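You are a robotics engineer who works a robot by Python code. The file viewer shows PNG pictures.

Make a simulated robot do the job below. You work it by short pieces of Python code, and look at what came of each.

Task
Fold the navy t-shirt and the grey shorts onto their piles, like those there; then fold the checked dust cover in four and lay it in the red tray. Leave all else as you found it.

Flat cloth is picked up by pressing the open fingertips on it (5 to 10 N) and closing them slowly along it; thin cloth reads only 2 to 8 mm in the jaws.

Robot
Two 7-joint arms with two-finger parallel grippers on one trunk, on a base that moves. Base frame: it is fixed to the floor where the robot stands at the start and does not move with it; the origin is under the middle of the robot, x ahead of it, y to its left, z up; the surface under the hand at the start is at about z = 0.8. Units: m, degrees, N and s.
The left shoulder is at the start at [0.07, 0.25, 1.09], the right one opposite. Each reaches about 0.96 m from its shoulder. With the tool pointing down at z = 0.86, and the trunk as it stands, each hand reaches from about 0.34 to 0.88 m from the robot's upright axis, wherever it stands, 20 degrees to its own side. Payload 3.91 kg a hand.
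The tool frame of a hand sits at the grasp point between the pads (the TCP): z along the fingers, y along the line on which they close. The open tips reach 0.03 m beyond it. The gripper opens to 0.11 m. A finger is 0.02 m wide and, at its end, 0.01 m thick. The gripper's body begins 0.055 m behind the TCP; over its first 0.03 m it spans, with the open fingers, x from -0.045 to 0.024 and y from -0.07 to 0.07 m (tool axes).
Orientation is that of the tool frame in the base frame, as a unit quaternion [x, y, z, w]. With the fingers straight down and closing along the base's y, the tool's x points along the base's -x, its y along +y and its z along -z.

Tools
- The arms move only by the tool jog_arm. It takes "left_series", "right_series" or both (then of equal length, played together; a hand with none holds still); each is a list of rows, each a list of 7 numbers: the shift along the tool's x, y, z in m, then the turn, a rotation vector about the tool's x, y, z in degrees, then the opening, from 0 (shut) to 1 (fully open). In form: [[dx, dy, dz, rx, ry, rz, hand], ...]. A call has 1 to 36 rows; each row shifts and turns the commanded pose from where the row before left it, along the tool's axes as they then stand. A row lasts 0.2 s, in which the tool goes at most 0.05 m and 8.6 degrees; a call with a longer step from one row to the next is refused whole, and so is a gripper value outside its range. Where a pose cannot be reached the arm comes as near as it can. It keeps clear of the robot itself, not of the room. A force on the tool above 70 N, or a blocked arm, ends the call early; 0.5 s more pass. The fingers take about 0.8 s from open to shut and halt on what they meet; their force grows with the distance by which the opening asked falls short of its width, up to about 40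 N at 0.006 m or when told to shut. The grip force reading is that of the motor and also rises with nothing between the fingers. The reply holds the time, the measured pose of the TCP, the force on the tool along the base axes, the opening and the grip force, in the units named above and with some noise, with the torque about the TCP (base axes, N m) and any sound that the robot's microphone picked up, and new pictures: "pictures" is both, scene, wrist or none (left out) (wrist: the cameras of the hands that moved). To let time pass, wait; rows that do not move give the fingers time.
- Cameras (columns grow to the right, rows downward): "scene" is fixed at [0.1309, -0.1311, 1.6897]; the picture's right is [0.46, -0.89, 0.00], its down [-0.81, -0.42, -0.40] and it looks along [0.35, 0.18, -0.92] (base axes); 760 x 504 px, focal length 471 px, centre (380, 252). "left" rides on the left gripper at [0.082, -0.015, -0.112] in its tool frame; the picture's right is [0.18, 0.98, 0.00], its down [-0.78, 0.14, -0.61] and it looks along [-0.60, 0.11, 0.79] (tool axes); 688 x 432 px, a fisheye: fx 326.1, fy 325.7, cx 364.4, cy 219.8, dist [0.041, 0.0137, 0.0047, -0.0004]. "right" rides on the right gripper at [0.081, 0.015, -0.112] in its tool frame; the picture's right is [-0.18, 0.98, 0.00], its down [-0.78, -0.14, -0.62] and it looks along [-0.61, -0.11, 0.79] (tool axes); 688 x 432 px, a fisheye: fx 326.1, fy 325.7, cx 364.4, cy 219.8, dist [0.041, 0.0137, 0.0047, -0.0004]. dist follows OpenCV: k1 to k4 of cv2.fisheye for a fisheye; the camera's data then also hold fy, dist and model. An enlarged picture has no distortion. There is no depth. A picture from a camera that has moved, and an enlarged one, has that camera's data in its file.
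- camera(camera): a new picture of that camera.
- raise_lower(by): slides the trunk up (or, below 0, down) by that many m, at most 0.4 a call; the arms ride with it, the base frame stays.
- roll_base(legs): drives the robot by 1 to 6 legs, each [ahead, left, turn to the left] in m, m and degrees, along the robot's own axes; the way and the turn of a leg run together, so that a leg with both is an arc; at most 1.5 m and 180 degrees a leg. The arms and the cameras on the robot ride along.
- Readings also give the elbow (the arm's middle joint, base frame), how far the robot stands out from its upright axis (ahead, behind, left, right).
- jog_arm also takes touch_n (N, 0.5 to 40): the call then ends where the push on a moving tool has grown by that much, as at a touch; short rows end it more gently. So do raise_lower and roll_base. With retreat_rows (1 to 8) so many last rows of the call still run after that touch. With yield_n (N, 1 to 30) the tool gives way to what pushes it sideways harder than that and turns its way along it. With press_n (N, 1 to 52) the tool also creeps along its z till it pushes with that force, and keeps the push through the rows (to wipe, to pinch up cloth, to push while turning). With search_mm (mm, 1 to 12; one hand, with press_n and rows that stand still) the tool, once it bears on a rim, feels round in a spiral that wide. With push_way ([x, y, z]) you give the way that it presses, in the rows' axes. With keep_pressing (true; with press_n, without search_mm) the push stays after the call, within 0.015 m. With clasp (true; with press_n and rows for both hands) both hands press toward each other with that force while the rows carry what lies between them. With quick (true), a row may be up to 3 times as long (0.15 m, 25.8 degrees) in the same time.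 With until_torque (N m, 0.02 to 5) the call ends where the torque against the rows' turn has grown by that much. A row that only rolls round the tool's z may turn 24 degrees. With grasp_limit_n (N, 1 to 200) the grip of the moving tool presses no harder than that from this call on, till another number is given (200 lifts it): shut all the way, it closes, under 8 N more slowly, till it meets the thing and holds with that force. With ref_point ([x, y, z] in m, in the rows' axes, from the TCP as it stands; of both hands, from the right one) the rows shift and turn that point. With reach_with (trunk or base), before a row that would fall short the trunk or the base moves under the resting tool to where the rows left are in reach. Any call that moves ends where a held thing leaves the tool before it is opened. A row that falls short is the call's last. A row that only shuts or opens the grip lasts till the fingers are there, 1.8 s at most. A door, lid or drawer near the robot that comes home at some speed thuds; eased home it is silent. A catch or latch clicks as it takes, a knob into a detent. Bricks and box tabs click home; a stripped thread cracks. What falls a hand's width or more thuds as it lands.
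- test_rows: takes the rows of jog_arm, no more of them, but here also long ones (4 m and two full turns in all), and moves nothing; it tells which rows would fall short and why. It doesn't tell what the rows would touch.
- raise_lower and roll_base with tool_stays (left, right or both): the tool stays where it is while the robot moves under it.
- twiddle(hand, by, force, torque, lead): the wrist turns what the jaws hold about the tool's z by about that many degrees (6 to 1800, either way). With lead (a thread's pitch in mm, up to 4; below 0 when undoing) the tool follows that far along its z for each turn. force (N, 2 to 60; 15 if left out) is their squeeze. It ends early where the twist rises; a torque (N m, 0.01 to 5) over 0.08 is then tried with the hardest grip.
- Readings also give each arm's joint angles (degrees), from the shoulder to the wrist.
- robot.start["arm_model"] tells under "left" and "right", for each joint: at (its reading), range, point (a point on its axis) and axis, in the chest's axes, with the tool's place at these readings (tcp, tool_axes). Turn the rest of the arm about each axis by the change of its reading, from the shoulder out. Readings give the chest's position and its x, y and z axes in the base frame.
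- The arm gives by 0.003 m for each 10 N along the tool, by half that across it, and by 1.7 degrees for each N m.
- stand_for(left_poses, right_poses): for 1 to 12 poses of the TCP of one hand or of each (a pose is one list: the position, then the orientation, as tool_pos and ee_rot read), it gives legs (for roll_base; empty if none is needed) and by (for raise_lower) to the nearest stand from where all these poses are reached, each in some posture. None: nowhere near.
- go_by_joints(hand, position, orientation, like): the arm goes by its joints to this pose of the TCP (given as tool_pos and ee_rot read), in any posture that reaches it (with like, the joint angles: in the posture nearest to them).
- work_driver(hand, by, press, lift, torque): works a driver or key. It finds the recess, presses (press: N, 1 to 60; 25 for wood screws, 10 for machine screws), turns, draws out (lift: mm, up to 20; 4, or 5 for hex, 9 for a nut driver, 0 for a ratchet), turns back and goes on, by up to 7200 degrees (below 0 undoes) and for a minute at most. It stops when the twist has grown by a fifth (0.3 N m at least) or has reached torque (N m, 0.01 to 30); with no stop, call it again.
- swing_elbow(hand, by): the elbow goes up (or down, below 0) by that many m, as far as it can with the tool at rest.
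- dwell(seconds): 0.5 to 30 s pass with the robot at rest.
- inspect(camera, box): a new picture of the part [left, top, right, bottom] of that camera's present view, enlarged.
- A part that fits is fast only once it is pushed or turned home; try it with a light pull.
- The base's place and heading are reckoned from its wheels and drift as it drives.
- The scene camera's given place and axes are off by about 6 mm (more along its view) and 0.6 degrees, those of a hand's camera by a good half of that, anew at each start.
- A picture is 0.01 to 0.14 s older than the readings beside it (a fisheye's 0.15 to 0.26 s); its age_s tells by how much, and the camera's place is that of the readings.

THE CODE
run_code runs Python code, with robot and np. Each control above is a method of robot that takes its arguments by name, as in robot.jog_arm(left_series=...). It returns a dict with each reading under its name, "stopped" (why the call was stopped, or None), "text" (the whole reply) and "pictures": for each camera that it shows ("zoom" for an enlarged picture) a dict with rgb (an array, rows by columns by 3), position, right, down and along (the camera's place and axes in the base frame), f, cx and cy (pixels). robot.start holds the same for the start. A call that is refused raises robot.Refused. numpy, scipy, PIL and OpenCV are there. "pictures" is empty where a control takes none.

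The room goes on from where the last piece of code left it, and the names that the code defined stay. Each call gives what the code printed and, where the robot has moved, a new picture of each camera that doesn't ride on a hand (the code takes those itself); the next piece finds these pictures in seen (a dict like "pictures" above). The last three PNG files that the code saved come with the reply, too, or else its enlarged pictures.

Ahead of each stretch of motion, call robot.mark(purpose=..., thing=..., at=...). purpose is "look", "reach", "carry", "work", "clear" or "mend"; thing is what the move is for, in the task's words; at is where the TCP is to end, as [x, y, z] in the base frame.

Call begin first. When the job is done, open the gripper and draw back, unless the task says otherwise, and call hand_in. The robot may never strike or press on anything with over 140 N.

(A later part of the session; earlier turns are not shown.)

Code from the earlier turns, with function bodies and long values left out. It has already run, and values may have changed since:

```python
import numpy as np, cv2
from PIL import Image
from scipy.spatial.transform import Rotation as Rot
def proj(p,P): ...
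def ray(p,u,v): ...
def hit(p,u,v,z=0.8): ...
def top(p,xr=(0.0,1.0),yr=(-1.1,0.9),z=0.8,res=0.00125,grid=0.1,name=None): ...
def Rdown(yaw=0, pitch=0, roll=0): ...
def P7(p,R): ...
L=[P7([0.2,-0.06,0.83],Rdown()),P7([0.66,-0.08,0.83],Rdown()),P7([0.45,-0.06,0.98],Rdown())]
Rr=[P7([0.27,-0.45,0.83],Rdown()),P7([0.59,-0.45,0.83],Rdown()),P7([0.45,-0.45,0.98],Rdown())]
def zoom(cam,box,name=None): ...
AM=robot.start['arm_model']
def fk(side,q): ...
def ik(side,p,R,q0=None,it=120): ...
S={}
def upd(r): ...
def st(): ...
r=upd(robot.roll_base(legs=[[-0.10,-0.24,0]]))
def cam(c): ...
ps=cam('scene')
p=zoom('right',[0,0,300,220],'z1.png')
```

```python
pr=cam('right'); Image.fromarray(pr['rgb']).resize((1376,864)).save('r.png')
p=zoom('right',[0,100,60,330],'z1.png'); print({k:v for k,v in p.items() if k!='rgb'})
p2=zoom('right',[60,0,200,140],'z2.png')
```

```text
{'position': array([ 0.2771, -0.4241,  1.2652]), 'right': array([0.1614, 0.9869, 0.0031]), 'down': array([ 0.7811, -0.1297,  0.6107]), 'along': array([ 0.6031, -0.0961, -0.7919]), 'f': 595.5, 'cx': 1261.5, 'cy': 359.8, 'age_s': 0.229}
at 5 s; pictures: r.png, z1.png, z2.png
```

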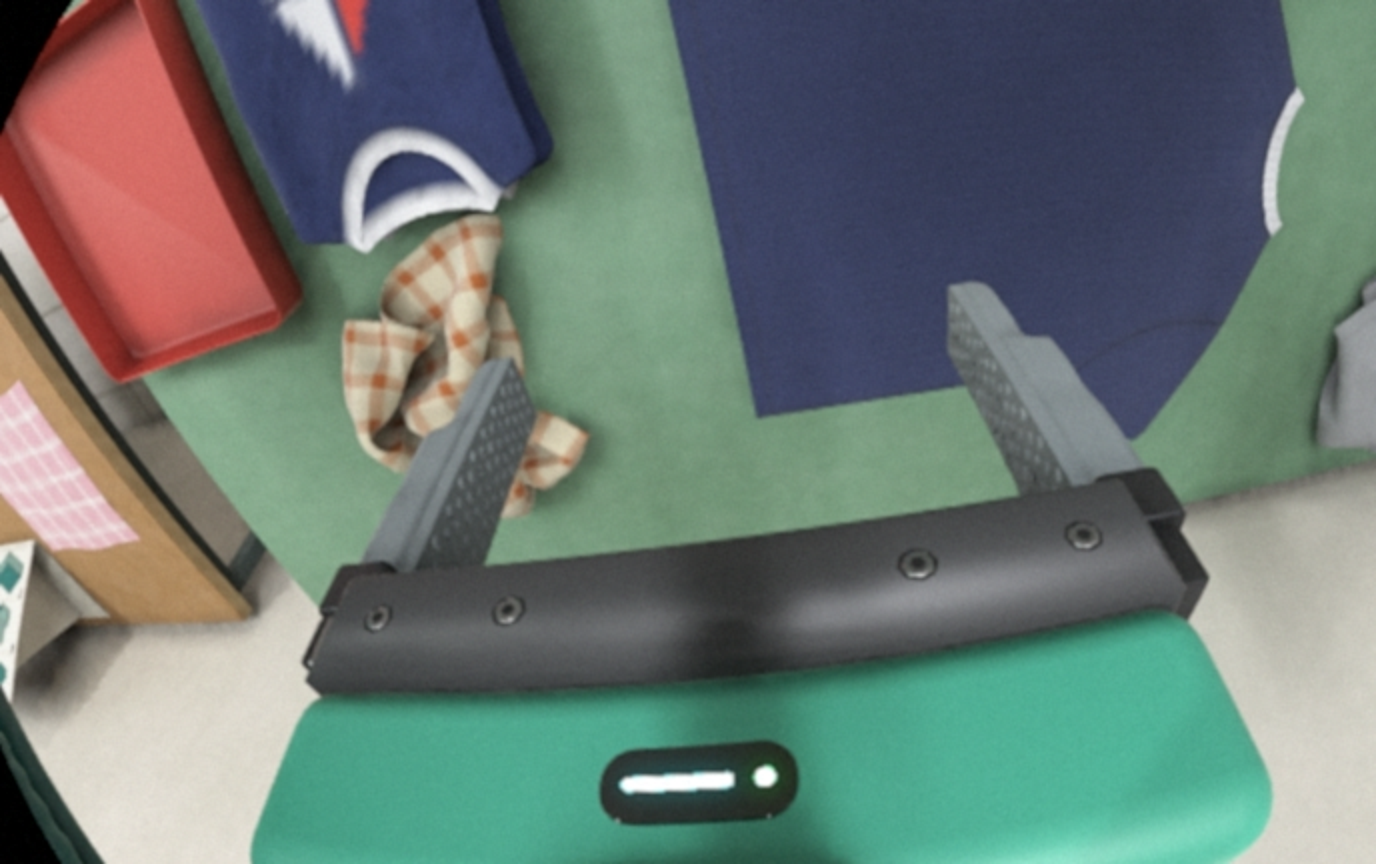

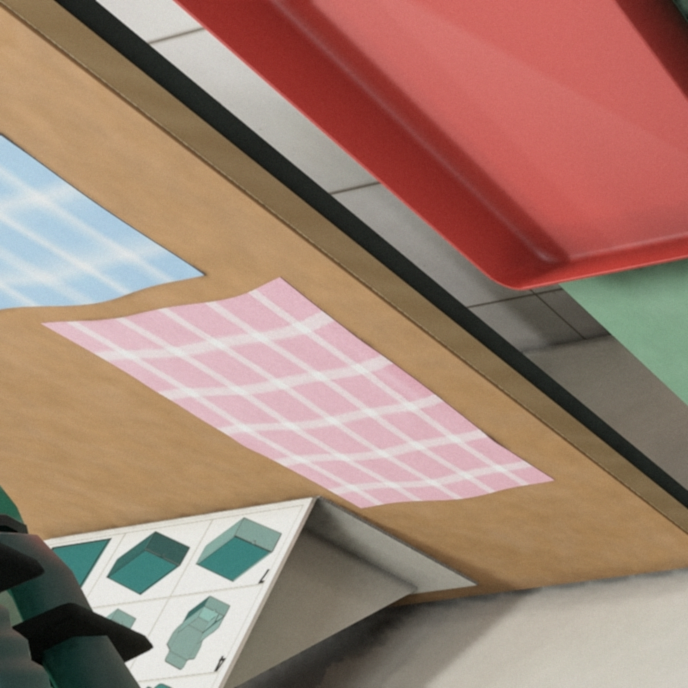

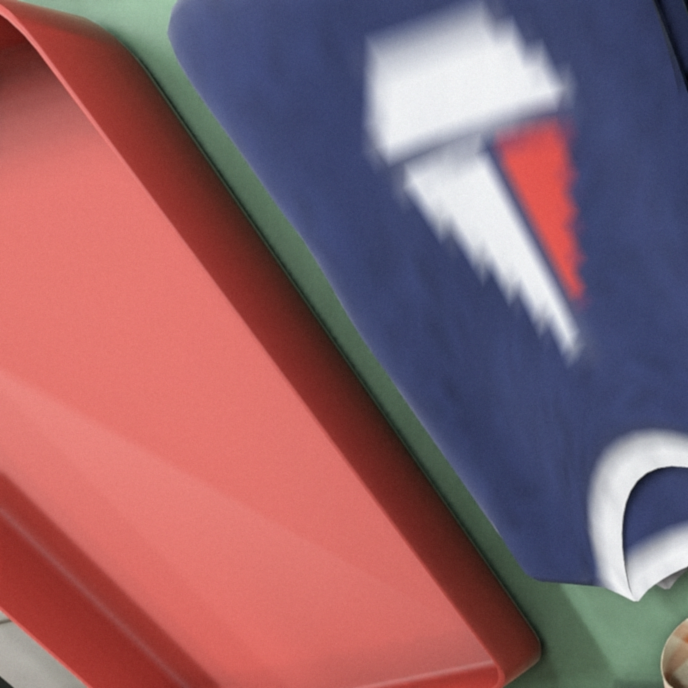

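```python
pl0=zoom('left',[100,0,640,220]); pr0=zoom('right',[200,0,688,220])
print(pl0['f'],pl0['cx'],pl0['cy'],pr0['f'],pr0['cx'],pr0['cy'])
a=top(pl0,xr=(0.05,0.85),yr=(-0.6,0.6),res=0.001,name='tl.png')
b=top(pr0,xr=(0.05,0.85),yr=(-0.6,0.6),res=0.001,name='tr.png')
c=top(ps,xr=(0.05,0.85),yr=(-0.6,0.6),res=0.001,name='ts.png')
```

```text
280.2 332.8 485.5 298.3 189.0 513.4
at 5 s; pictures: tl.png, tr.png, ts.png
```

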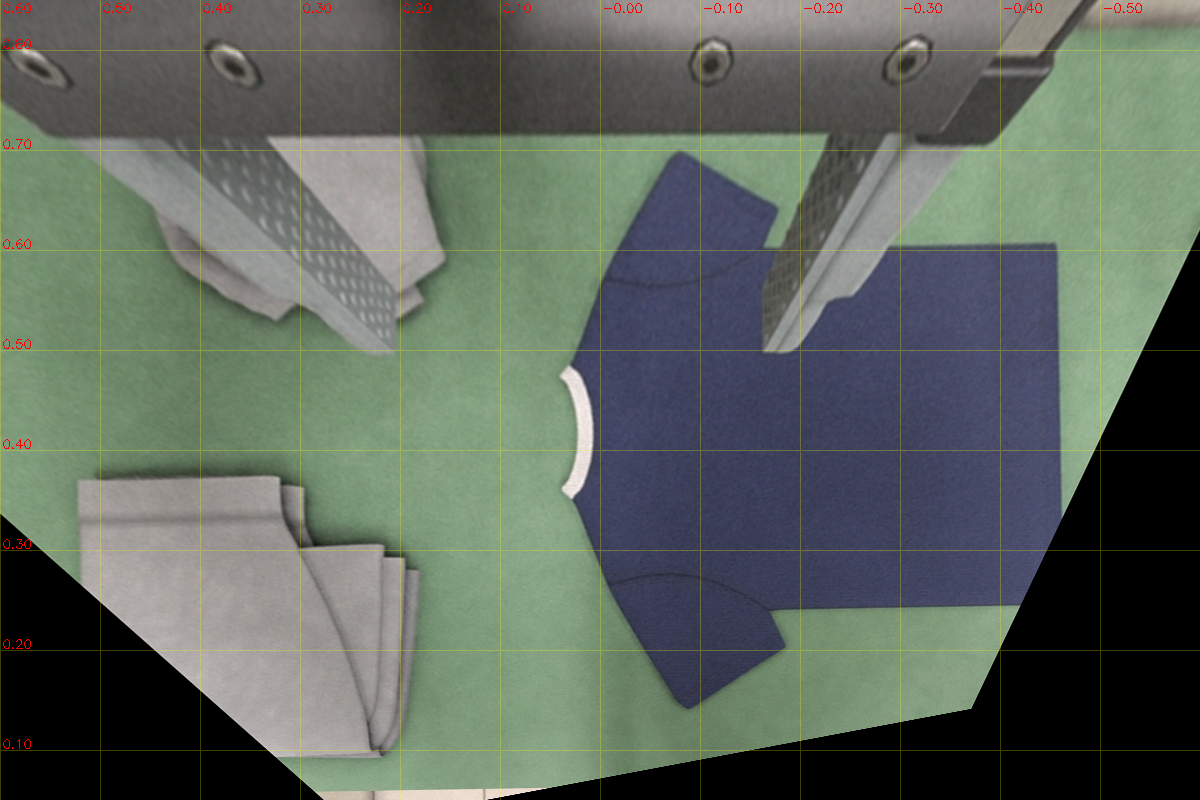

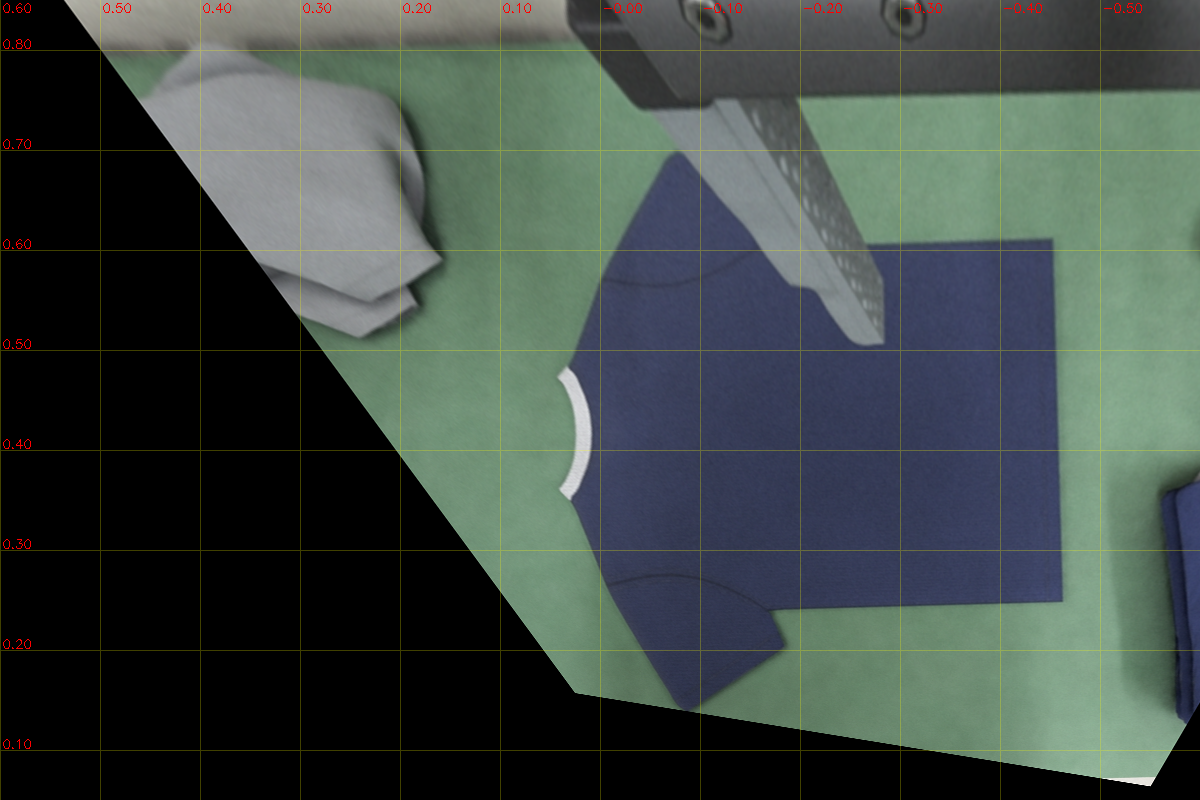

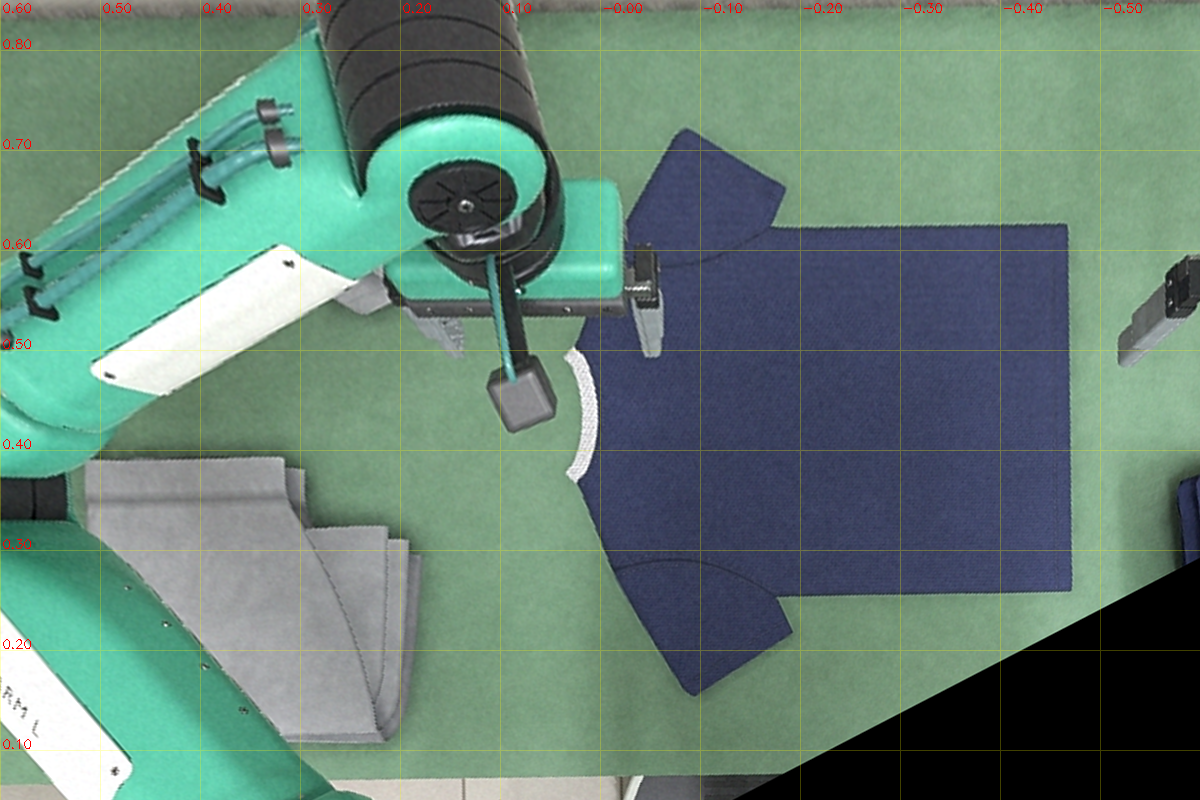

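```python
from scipy.optimize import least_squares
from scipy.interpolate import CubicSpline, PchipInterpolator
def g2w(c,r): return np.array([0.85-r*0.001,0.6-c*0.001,0.8])
pairs=[((679,151),(686,128)),((778,207),(786,188)),((764,246),(771,226)),((1054.5,241),(1067,225)),((1063,602),(1072,590)),((770,610),(778,597)),((786.5,646.5),(792,632)),((687,710),(694,696)),((559,375.5),(565,358)),((560,490),(566,474)),((419,570),(421,555))]
W=np.array([g2w(*a) for a,b in pairs]); UV=proj(ps,np.array([g2w(*b) for a,b in pairs]))
def corr(p,x):
    q=dict(p); R=Rot.from_rotvec(x[:3])
    for k in('right','down','along'): q[k]=R.apply(p[k])
    q['position']=p['position']+x[3:]; return q
res=least_squares(lambda x:np.r_[(proj(corr(ps,x),W)-UV).ravel()/0.7,x[:3]/0.01,x[3:]/0.008],np.zeros(6))
SC=res.x; print(np.degrees(SC[:3]),SC[3:],np.round(res.fun[:22]*0.7,1))
def scene(): return corr(cam('scene'),SC)
def szoom(box,name=None): return corr(zoom('scene',box,name),SC)
def cur(s): return np.array(S[s+'_tool_pos'],float),Rot.from_quat(S[s+'_ee_rot'])
GR={'left':1.0,'right':1.0}
def torows(s,poses,start=None):
    p,R=cur(s) if start is None else start
    rows=[]
    for (q,Q,g) in poses:
        d=R.inv().apply(np.array(q)-p); rv=np.degrees((R.inv()*Q).as_rotvec())
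        rows.append([float(a) for a in d]+[float(a) for a in rv]+[float(np.clip(g,0,1))]); p,R=np.array(q),Q
    return rows
def ease(n,a=0.25,b=0.25):
    t=(np.arange(400)+0.5)/400; v=np.ones(400)
    if a: v=np.minimum(v,0.15+0.85*t/a)
    if b: v=np.minimum(v,0.15+0.85*(1-t)/b)
    c=np.r_[0,np.cumsum(v)]; c/=c[-1]
    return np.interp(np.arange(1,n+1)/n,np.linspace(0,1,401),c)
def curve(s,wps,ts=None,start=None,g0=None):
    p,R=cur(s) if start is None else start
    Ps=[p]+[np.array(w[0],float) for w in wps]; Rs=[R]
    for w in wps: Rs.append(Rs[-1] if w[1] is None else w[1])
    Gs=[GR[s] if g0 is None else g0]
    for w in wps: Gs.append(Gs[-1] if len(w)<3 or w[2] is None else w[2])
    d=[max(np.linalg.norm(Ps[i+1]-Ps[i]),(Rs[i].inv()*Rs[i+1]).magnitude()*0.333,1e-4) for i in range(len(wps))]
    T=np.r_[0,np.cumsum(d)]/sum(d) if ts is None else np.r_[0,ts]
    fp=PchipInterpolator(T,np.array(Ps)); fg=PchipInterpolator(T,Gs)
    qs=[Rs[0].as_quat()]
    for Rr_ in Rs[1:]:
        q=Rr_.as_quat(); qs.append(q if q@qs[-1]>0 else -q)
    fq=PchipInterpolator(T,np.array(qs))
    return lambda t:(fp(t),Rot.from_quat(fq(t)),float(fg(t)))
def plan(fl=None,fr=None,v=0.045,w=8.0,n=None,a=0.25,b=0.25,hold=0):
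    for m in ([n] if n else range(1,200)):
        ts=ease(m,a,b); out={}; ok=True
        for s,f in(('left',fl),('right',fr)):
            if f is None: continue
            ps_=[f(t) for t in ts]; ps_+= [ps_[-1]]*hold
            rows=torows(s,ps_,start=f(0)[:2]); A=np.array(rows)
            if np.linalg.norm(A[:,:3],axis=1).max()>v or np.linalg.norm(A[:,3:6],axis=1).max()>w: ok=False
            out[s+'_series']=rows
        if ok or n: return out
def run(pl,**kw):
    n=len(next(iter(pl.values()))); r=None
    for i in range(0,n,36):
        r=upd(robot.jog_arm(**{k:v[i:i+36] for k,v in pl.items()},**kw))
        for k,v in pl.items(): GR[k.split('_')[0]]=v[i:i+36][-1][6]
        if r['stopped']: print('STOPPED',r['stopped']); break
    extra=[l for l in r['text'].split('\n') if not any(l.startswith(k) for k in('time','left_','right_','trunk','robot x','stands','chest'))]
    if extra: print(extra)
    return r
def mv(L=None,R=None,tl=None,tr=None,v=0.045,w=8.0,n=None,a=0.25,b=0.25,hold=0,test=False,**kw):
    pl=plan(curve('left',L,tl) if L else None,curve('right',R,tr) if R else None,v,w,n,a,b,hold)
    if test: return test_(pl)
    return run(pl,**kw)
def test_(pl):
    n=len(next(iter(pl.values())))
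    r=robot.test_rows(**{k:v[:36] for k,v in pl.items()}); print(n,'rows:',r['text']); return r
def testp(L=None,R=None):
    pl={}
    if L: pl['left_series']=torows('left',[(w[0],w[1],0.5) for w in L])
    if R: pl['right_series']=torows('right',[(w[0],w[1],0.5) for w in R])
    return test_(pl)
D=Rdown
testp(L=[([0.17,-0.09,0.9],D()),([0.165,-0.09,0.83],D()),([0.25,-0.09,0.92],D(0,-10)),([0.33,-0.09,0.96],D(0,-20)),([0.48,-0.08,0.84],D(0,-35))],
      R=[([0.27,-0.43,0.9],D()),([0.265,-0.43,0.83],D()),([0.29,-0.43,0.87],D(0,-10)),([0.33,-0.43,0.89],D(0,-20)),([0.39,-0.43,0.84],D(0,-35))])
```

```text
[-0.12469582  0.62616152  0.21977268] [-0.00319937  0.00785128 -0.00626386] [-0.1  0.7  0.4 -0.1  0.4  0.6 -0.1 -0.8  0.1 -0.3 -0.5 -0.7  0.3  1.
 -0.9  0.1 -0.2 -0.2 -0.4 -0.2  0.8  0.1]
5 rows: every row is in reach
at 5 s; pictures: scene
```

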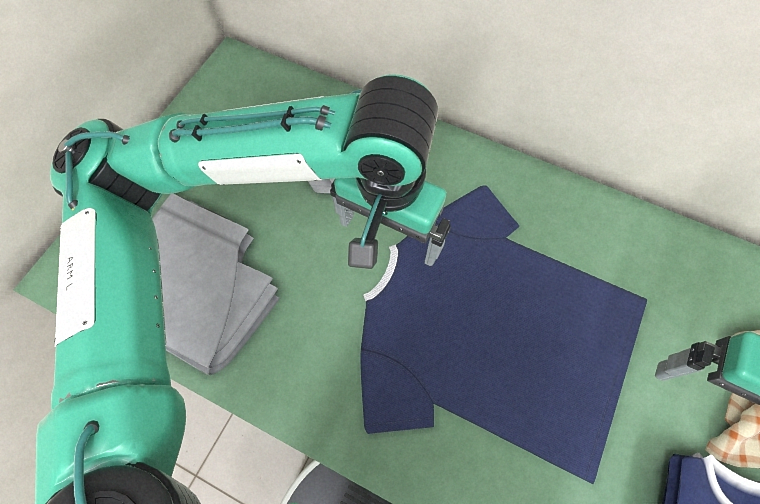

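```python
pz=szoom([640,420,760,504]); 
pp=zoom('right',[0,0,300,220])
ims=[]
for z in(0.83,0.86):
    ims.append(np.hstack([top(pz,xr=(0.1,0.45),yr=(-0.82,-0.5),z=z,res=0.0006,grid=0.05),top(pp,xr=(0.1,0.45),yr=(-0.82,-0.5),z=z,res=0.0006,grid=0.05)]))
Image.fromarray(np.vstack(ims)).save('a.png')
```

```text
at 5 s; pictures: a.png
```

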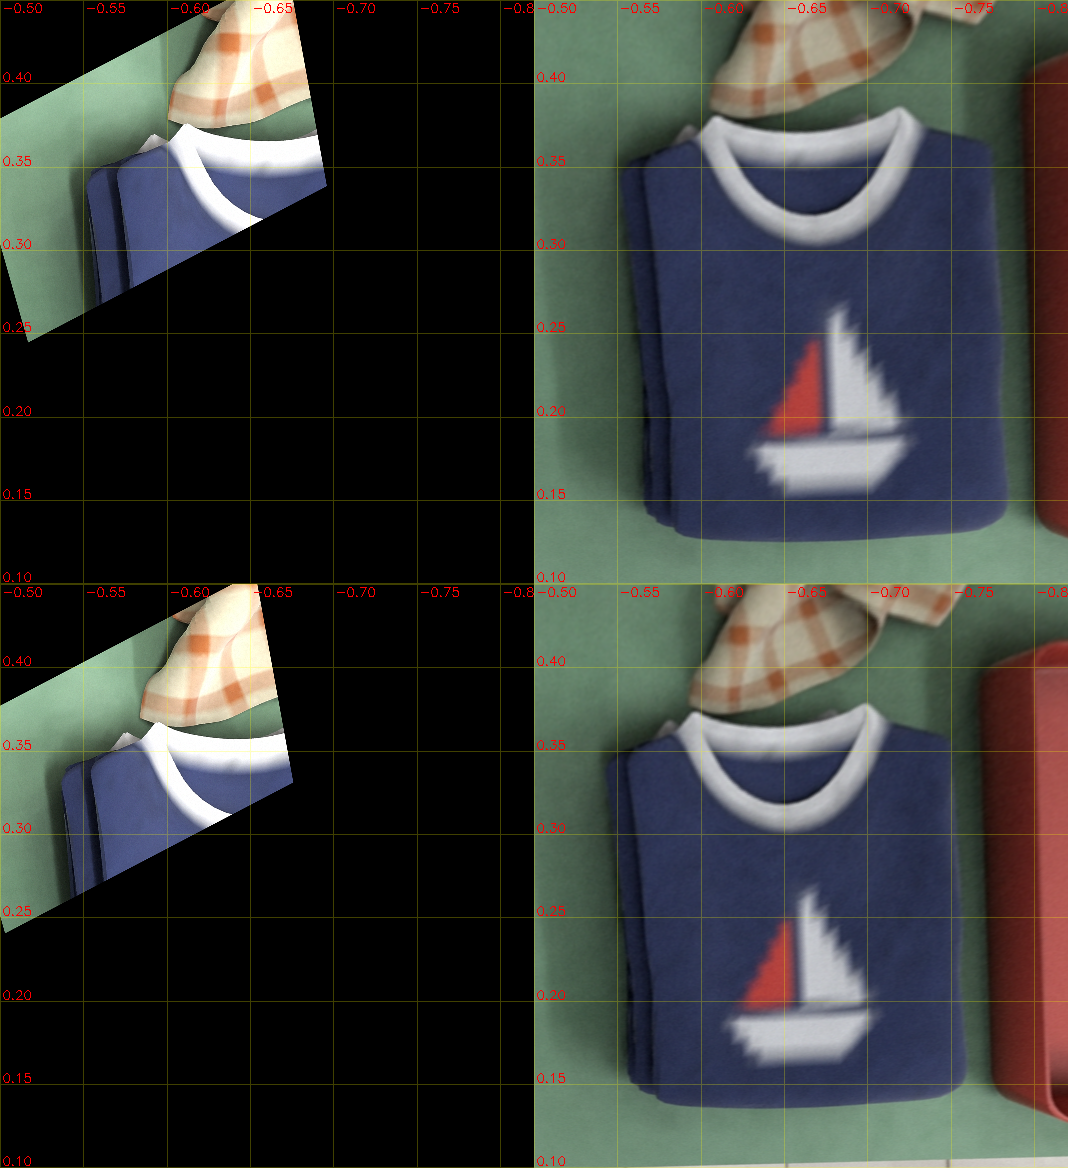

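```python
def T(tip,R,g=None):
    return (np.array(tip,float)-R.apply([0,0,0.03]),R,g)
def tip(s):
    p,R=cur(s); return p+R.apply([0,0,0.03])
robot.mark(purpose='reach',thing='navy t-shirt',at=[0.168,-0.097,0.84])
r=mv(L=[T([0.19,-0.09,0.90],D(),0.45),T([0.168,-0.097,0.812],D(),0.34)],
     R=[T([0.275,-0.432,0.90],D(),0.45),T([0.262,-0.432,0.812],D(),0.34)],b=0.35)
st()
def wz(s,name=None,box=(200,40,520,260)):
    return zoom(s,box,name)
a=wz('left');b=wz('right')
Image.fromarray(np.hstack([a['rgb'],b['rgb']])).save('a.png')
```

```text
['left hand out of reach, approached as far as the arm can: row 7 (row 7: joint 4 at its end (1 is at the shoulder); short by 0.042 m and 0.0 degrees)', "left joints allow a turn about the tool's z of: [270.0, -80.0]", "right joints allow a turn about the tool's z of: [280.0, -70.0]"]
left [ 0.2253 -0.0791  1.0096] z [ 0.    0.01 -1.  ] y [-0.    1.    0.01] F [-0.3, -0.1, -0.1] w 0.0571 g 0.1 q [72.3, 45.0, -85.2, 144.3, 76.1, -95.9, 97.8]
right [ 0.2796 -0.434   0.9588] z [-0.  0. -1.] y [-0.  1.  0.] F [0.2, 0.1, -0.1] w 0.0549 g 0.2 q [60.7, 54.6, -79.4, 136.3, -111.4, 92.5, -99.9]
base [-0.097, -0.2346, 0.3] chest [-0.0938, -0.2341, 1.2587] t 7.1 stopped None
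at 7 s; pictures: scene, a.png
```

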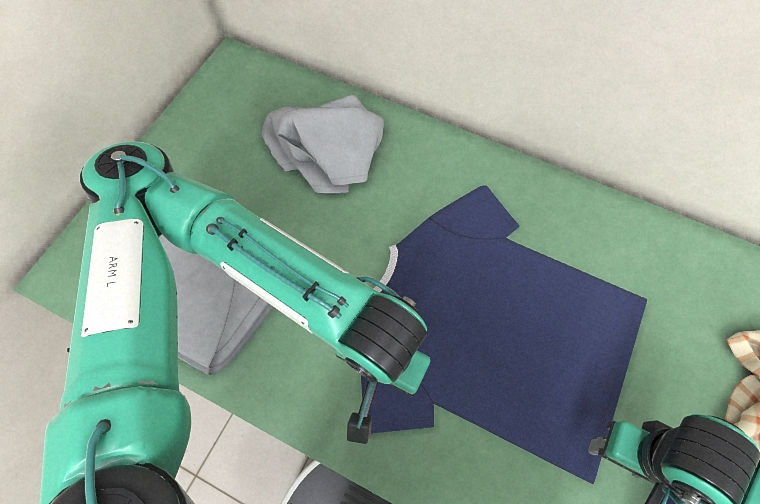

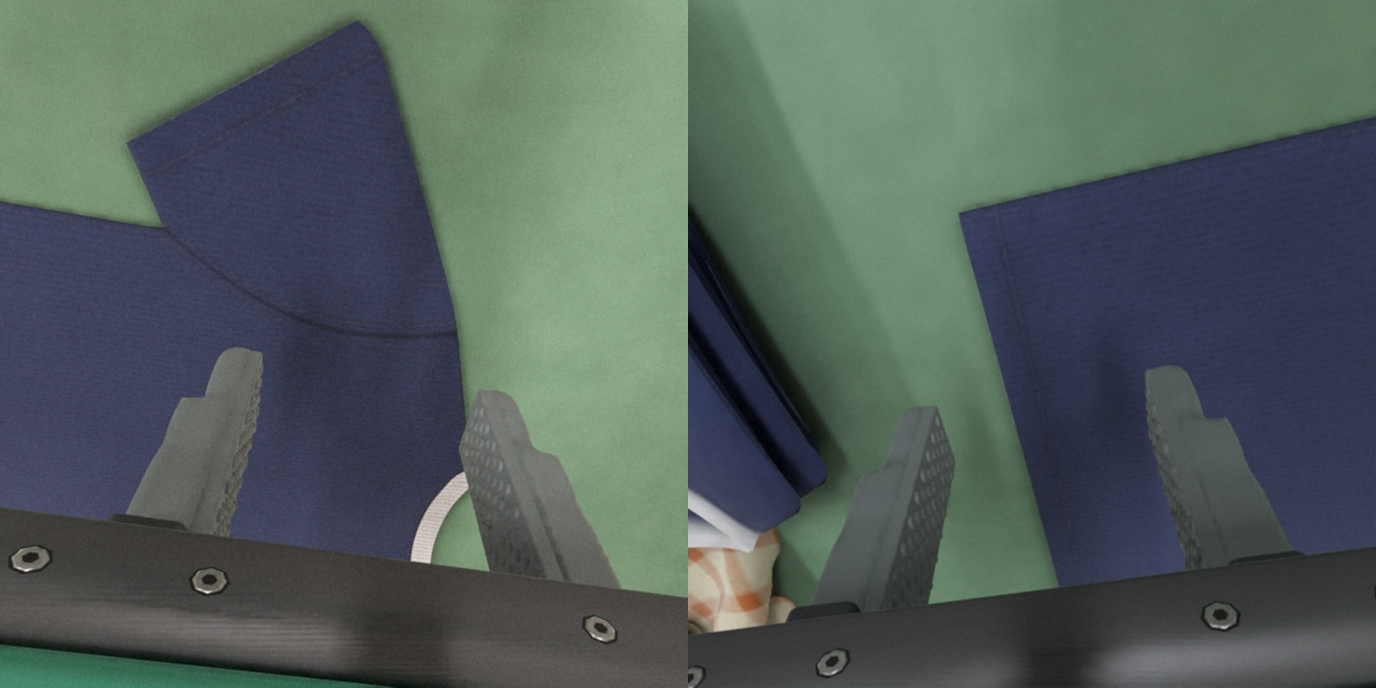

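```python
print(robot.test_rows(left_series=[[0,0,0,0,0,0,0.5]])['text'])
GR['left']=S['left_grip_width']/0.11; GR['right']=S['right_grip_width']/0.11
def mv(L=None,R=None,tl=None,tr=None,v=0.045,w=8.0,n=None,a=0.25,b=0.25,hold=0,test=False,force=False,**kw):
    pl=plan(curve('left',L,tl) if L else None,curve('right',R,tr) if R else None,v,w,n,a,b,hold)
    return go(pl,test,force,**kw)
def go(pl,test=False,force=False,**kw):
    n=len(next(iter(pl.values())))
    t=robot.test_rows(**{k:v[:36] for k,v in pl.items()})['text']
    if test: print(n,'rows:',t); return 'every row is in reach' in t
    if 'every row is in reach' not in t and not force: raise Exception('NOT MOVED: '+t)
    return run(pl,**kw)
mv(L=[T([0.215,-0.088,0.90],D(),0.40),T([0.172,-0.096,0.83],D(),0.34),T([0.168,-0.097,0.812],D(),0.34)],
     R=[T([0.265,-0.432,0.85],D(),0.36),T([0.262,-0.432,0.812],D(),0.34)],b=0.35,test=True)
```

```text
every row is in reach
6 rows: every row is in reach
at 7 s; pictures: scene
```

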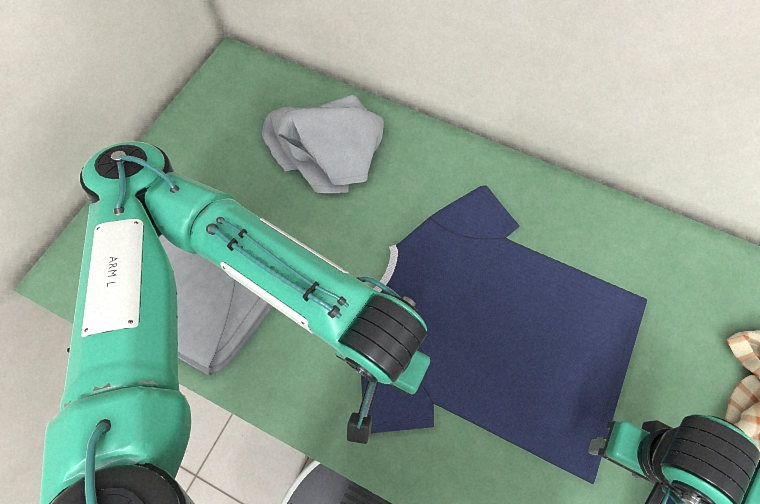

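```python
mv(L=[T([0.215,-0.088,0.90],D(),0.40),T([0.172,-0.096,0.83],D(),0.34),T([0.168,-0.097,0.812],D(),0.34)],
     R=[T([0.265,-0.432,0.85],D(),0.36),T([0.262,-0.432,0.812],D(),0.34)],b=0.35,v=0.04)
st()
def wz2(name='a.png',box=(240,60,480,240)):
    a=zoom('left',box);b=zoom('right',box)
    Image.fromarray(np.hstack([a['rgb'][::-1,::-1],b['rgb'][::-1,::-1]])).save(name); return a,b
a,b=wz2()
```

```text
["left joints allow a turn about the tool's z of: [300.0, -120.0]", "right joints allow a turn about the tool's z of: [310.0, -80.0]"]
left [ 0.167  -0.0965  0.8429] z [-0.01 -0.01 -1.  ] y [ 0.01  1.   -0.01] F [0.0, 0.1, 0.2] w 0.0378 g 0.1 q [52.7, 41.8, -102.5, 137.4, 43.7, -86.5, 99.3]
right [ 0.2618 -0.4324  0.8417] z [-0.  0. -1.] y [0. 1. 0.] F [-0.2, 0.1, -0.1] w 0.0372 g 0.1 q [49.4, 52.8, -87.5, 129.3, -128.1, 82.7, -101.1]
base [-0.097, -0.2346, 0.3] chest [-0.0942, -0.2341, 1.2586] t 8.9 stopped None
at 9 s; pictures: scene, a.png
```

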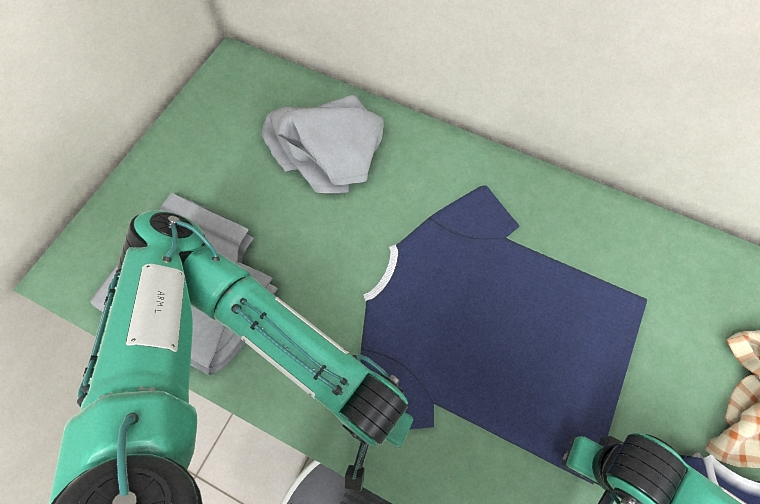

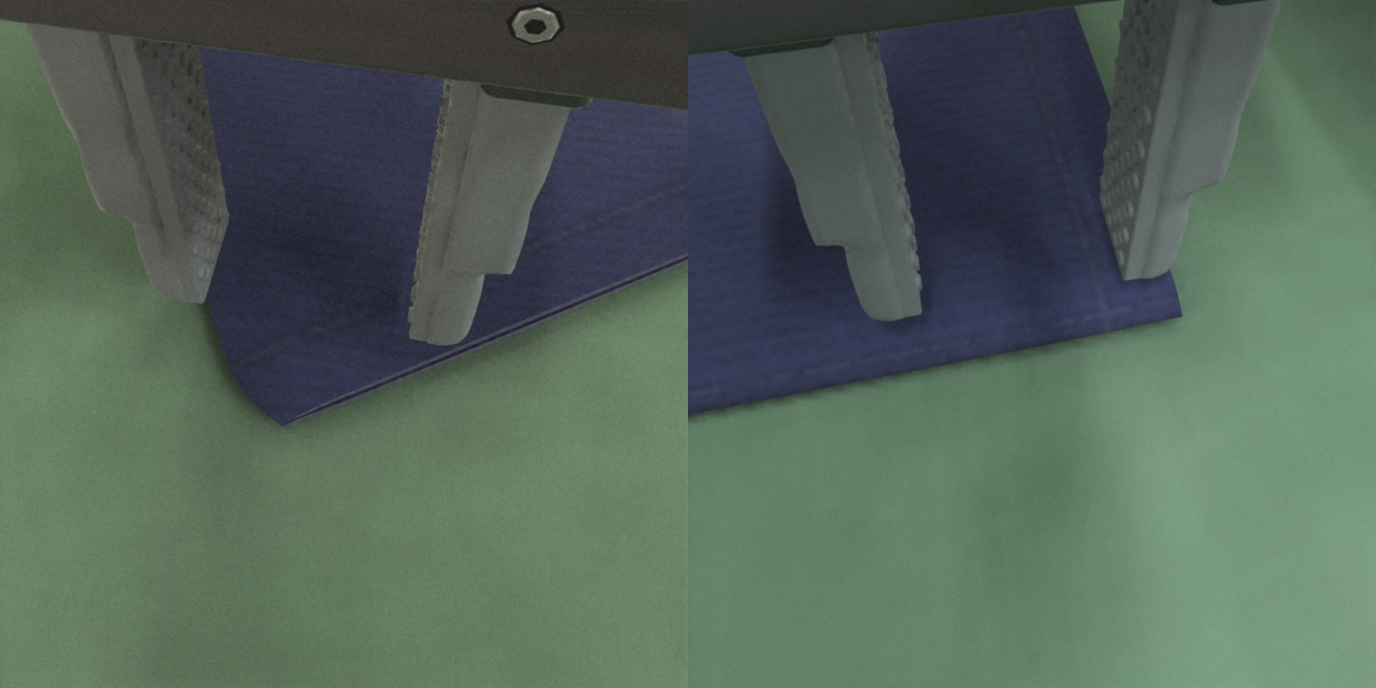

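```python
def pinch(sides,n_wait=6,n_close=7,f=7,end=2):
    pl={}
    for s in sides:
        g=GR[s]
        pl[s+'_series']=[[0,0,0,0,0,0,g]]*n_wait+[[0,0,0,0,0,0,float(g*(1-(i+1)/n_close))] for i in range(n_close)]+[[0,0,0,0,0,0,0.0]]*end
    return run(pl,press_n=f)
r=pinch(['left','right']); st()
a,b=wz2()
```

```text
["left joints allow a turn about the tool's z of: [300.0, -130.0]", "right joints allow a turn about the tool's z of: [320.0, -80.0]"]
left [ 0.1668 -0.098   0.832 ] z [-0.01 -0.01 -1.  ] y [ 0.01  1.   -0.01] F [-0.5, -1.5, 7.5] w 0.0034 g 40.3 q [51.6, 41.6, -102.7, 136.0, 42.6, -85.7, 98.6]
right [ 0.2627 -0.4322  0.8323] z [ 0. -0. -1.] y [0. 1. 0.] F [-0.8, 1.1, 7.3] w 0.0036 g 39.8 q [48.7, 52.4, -87.9, 128.2, -129.2, 81.9, -101.1]
base [-0.097, -0.2346, 0.3] chest [-0.0951, -0.234, 1.2587] t 13.5 stopped None
at 14 s; pictures: scene, a.png
```

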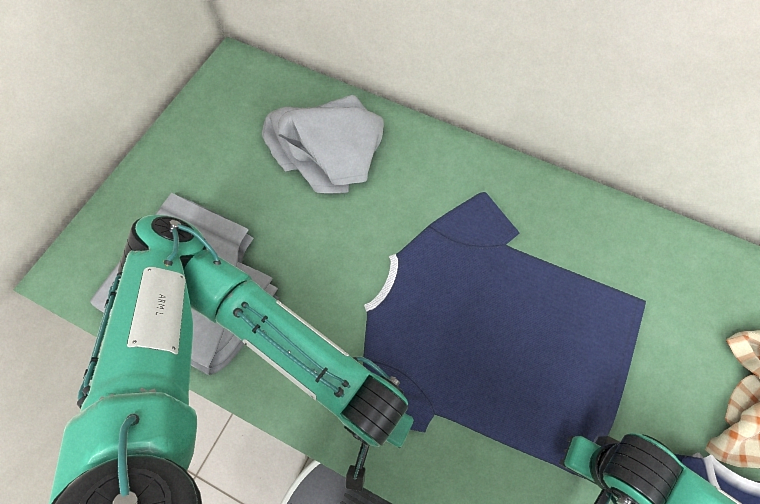

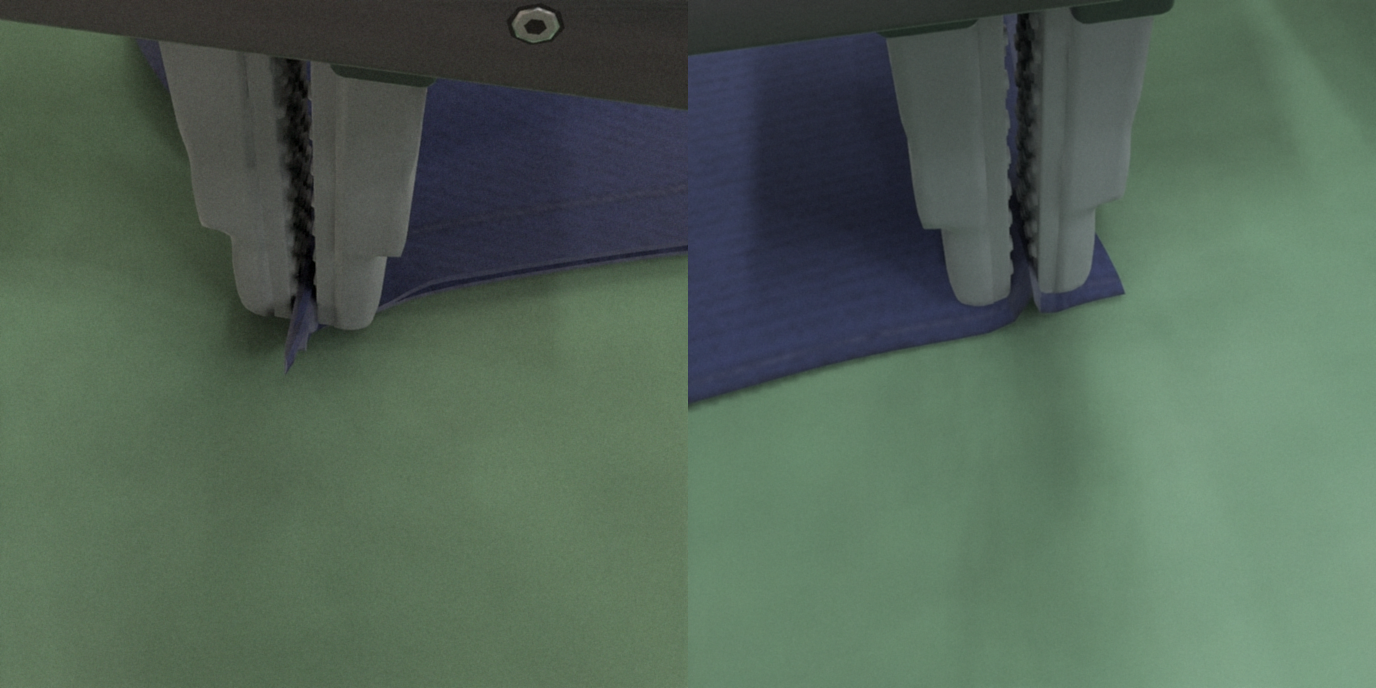

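```python
def sview(xr=(0.05,0.8),yr=(-0.6,0.2),z=0.802,res=0.001,name='ts.png',grid=0.05):
    # enlarged scene picture of this area, as top view
    C=np.array([[x,y,z] for x in xr for y in yr]); p0=scene(); uv=proj(p0,C)
    box=[max(0,uv[:,0].min()),max(0,uv[:,1].min()),min(760,uv[:,0].max()),min(504,uv[:,1].max())]
    p=szoom(box)
    return top(p,xr,yr,z,res,grid,name),p
_=sview(res=0.0008)
```

```text
at 14 s; pictures: ts.png
```

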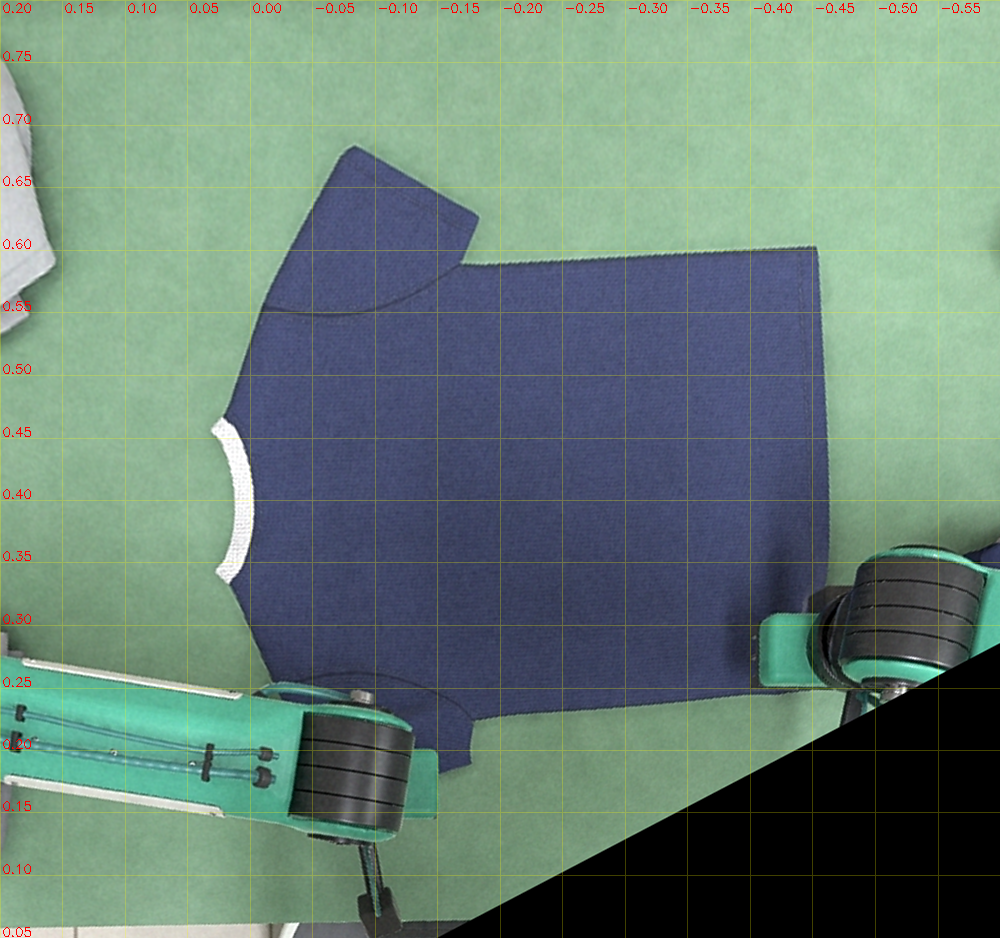

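```python
def arc(s,end,h,R1,n=8,zend=None,bias=0.0):
    p0=tip(s); R0=cur(s)[1]; end=np.array(end,float); rv=(R1*R0.inv()).as_rotvec(); out=[]
    for i in range(1,n+1):
        th=np.pi*i/n; u=(1-np.cos(th))/2; u=0.7*u+0.3*i/n
        p=p0+(end-p0)*u; p[2]+=h*np.sin(th)
        out.append(T(p,Rot.from_rotvec(rv*i/n)*R0))
    return out
TS=list(np.arange(1,9)/8)
Lw=arc('left',[0.443,-0.090,0.816],0.10,D(0,-42)); Rw=arc('right',[0.384,-0.424,0.814],0.045,D(0,-42))
if mv(L=Lw,R=Rw,tl=TS,tr=TS,v=0.032,test=True):
    robot.mark(purpose='work',thing='navy t-shirt',at=[float(a) for a in Lw[-1][0]])
    mv(L=Lw,R=Rw,tl=TS,tr=TS,v=0.032); st()
    a,b=wz2(box=(180,0,540,260)); _=sview(res=0.0008)
```

```text
17 rows: every row is in reach
["left joints allow a turn about the tool's z of: [210.0, -130.0]", "right joints allow a turn about the tool's z of: [310.0, -40.0]"]
left [ 0.4627 -0.0893  0.8374] z [-0.67  0.   -0.75] y [-0.  1.  0.] F [-1.1, -0.9, 2.4] w 0.0034 g 39.8 q [64.6, 19.8, -87.8, 61.1, 99.6, -104.3, 42.5]
right [ 0.4028 -0.424   0.8355] z [-0.67  0.   -0.75] y [ 0.  1. -0.] F [-0.7, 0.2, 3.7] w 0.0036 g 39.6 q [60.7, 32.5, -86.1, 78.7, -81.4, 102.0, -132.1]
base [-0.097, -0.2346, 0.3] chest [-0.0929, -0.2343, 1.2593] t 17.5 stopped None
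at 20 s; pictures: scene, a.png, ts.png
```

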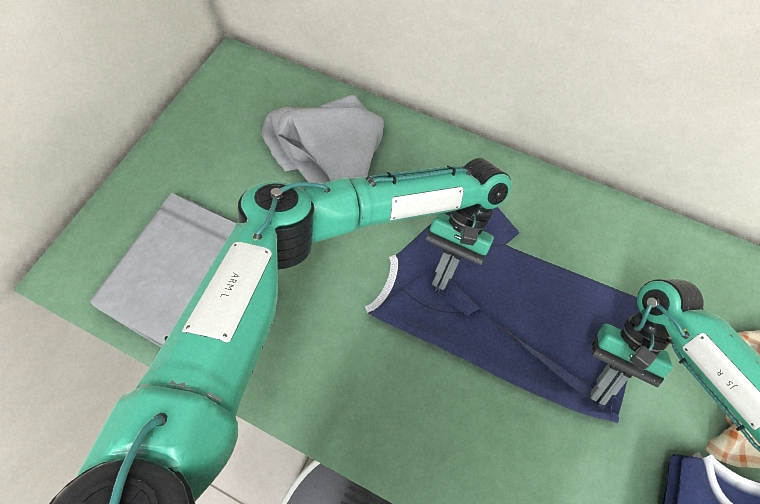

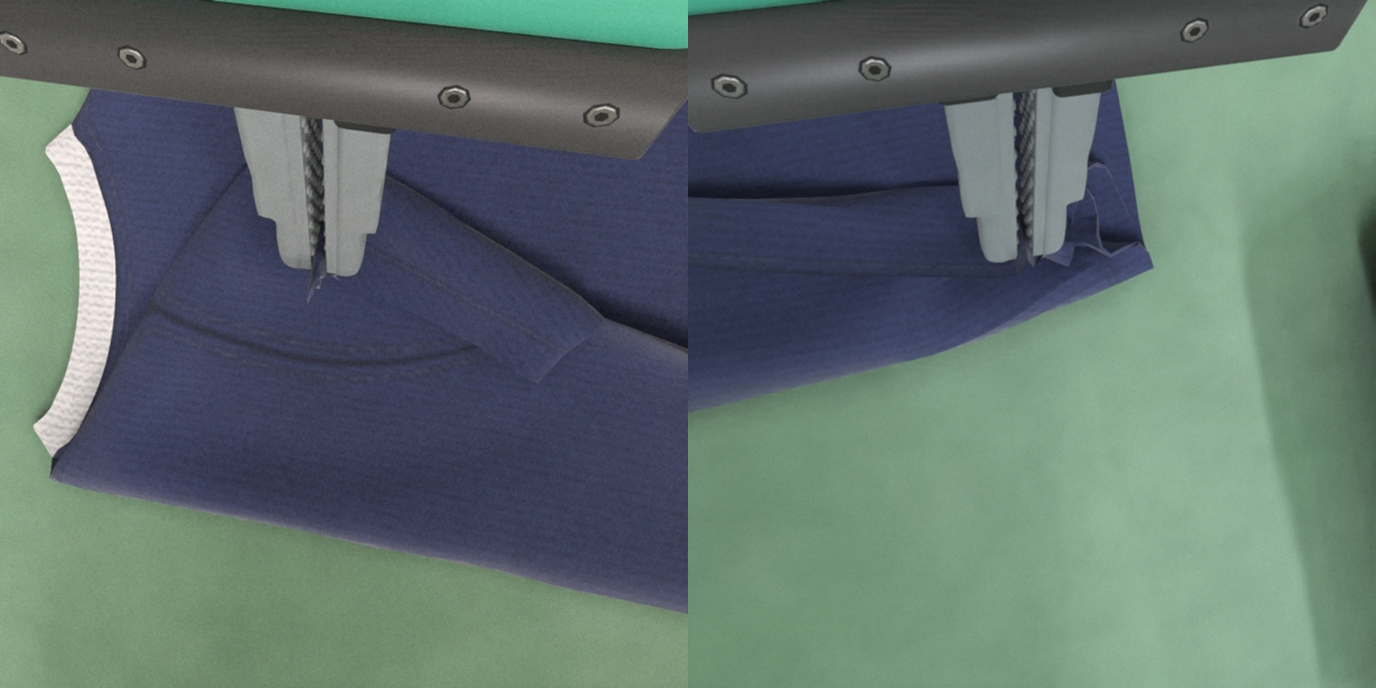

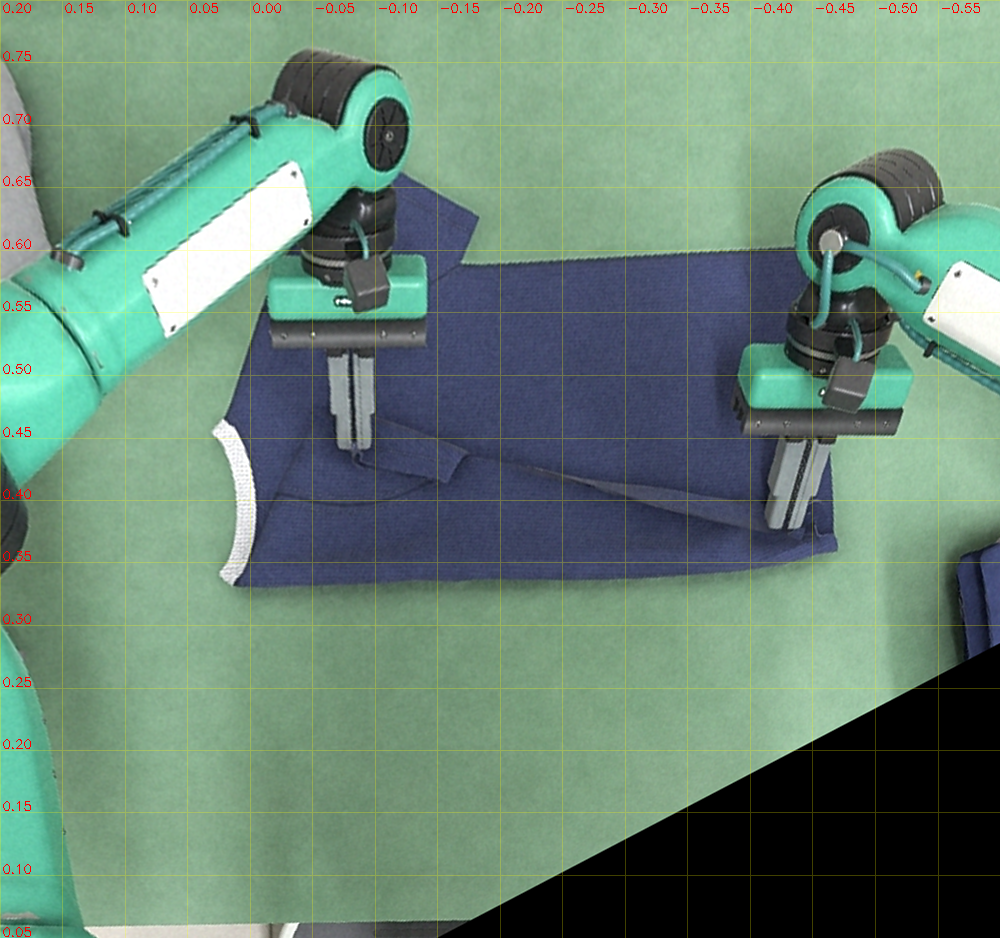

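```python
r=robot.test_rows(left_series=[[0,0,0,0,0,0,0.0]]); st()
for a in (50,55,60,65,70,75):
    print(a,end=' ')
    testp(L=[T([0.29,-0.09,0.92],D(0,-40)),T([0.35,-0.09,0.89],D(0,-a)),T([0.40,-0.09,0.835],D(0,-a))],
          R=[T([0.31,-0.426,0.855],D(0,-40)),T([0.33,-0.426,0.845],D(0,-a)),T([0.345,-0.426,0.83],D(0,-a))])
```

```text
left [ 0.4627 -0.0893  0.8374] z [-0.67  0.   -0.75] y [-0.  1.  0.] F [-1.1, -0.9, 2.4] w 0.0034 g 39.8 q [64.6, 19.8, -87.8, 61.1, 99.6, -104.3, 42.5]
right [ 0.4028 -0.424   0.8355] z [-0.67  0.   -0.75] y [ 0.  1. -0.] F [-0.7, 0.2, 3.7] w 0.0036 g 39.6 q [60.7, 32.5, -86.1, 78.7, -81.4, 102.0, -132.1]
base [-0.097, -0.2346, 0.3] chest [-0.0929, -0.2343, 1.2593] t 17.5 stopped None
50 3 rows: every row is in reach
55 3 rows: every row is in reach
60 3 rows: every row is in reach
65 3 rows: every row is in reach
70 3 rows: every row is in reach
75 3 rows: left hand would fall short: row 3 (row 3: joint 3, 5, 6 at its end (1 is at the shoulder); short by 0.009 m and 0.0 degrees; the last pose is in reach with the trunk moved by -0.1 m; with reach_with the robot looks for a place from which the rows are in reach)
at 24 s; pictures: scene
```

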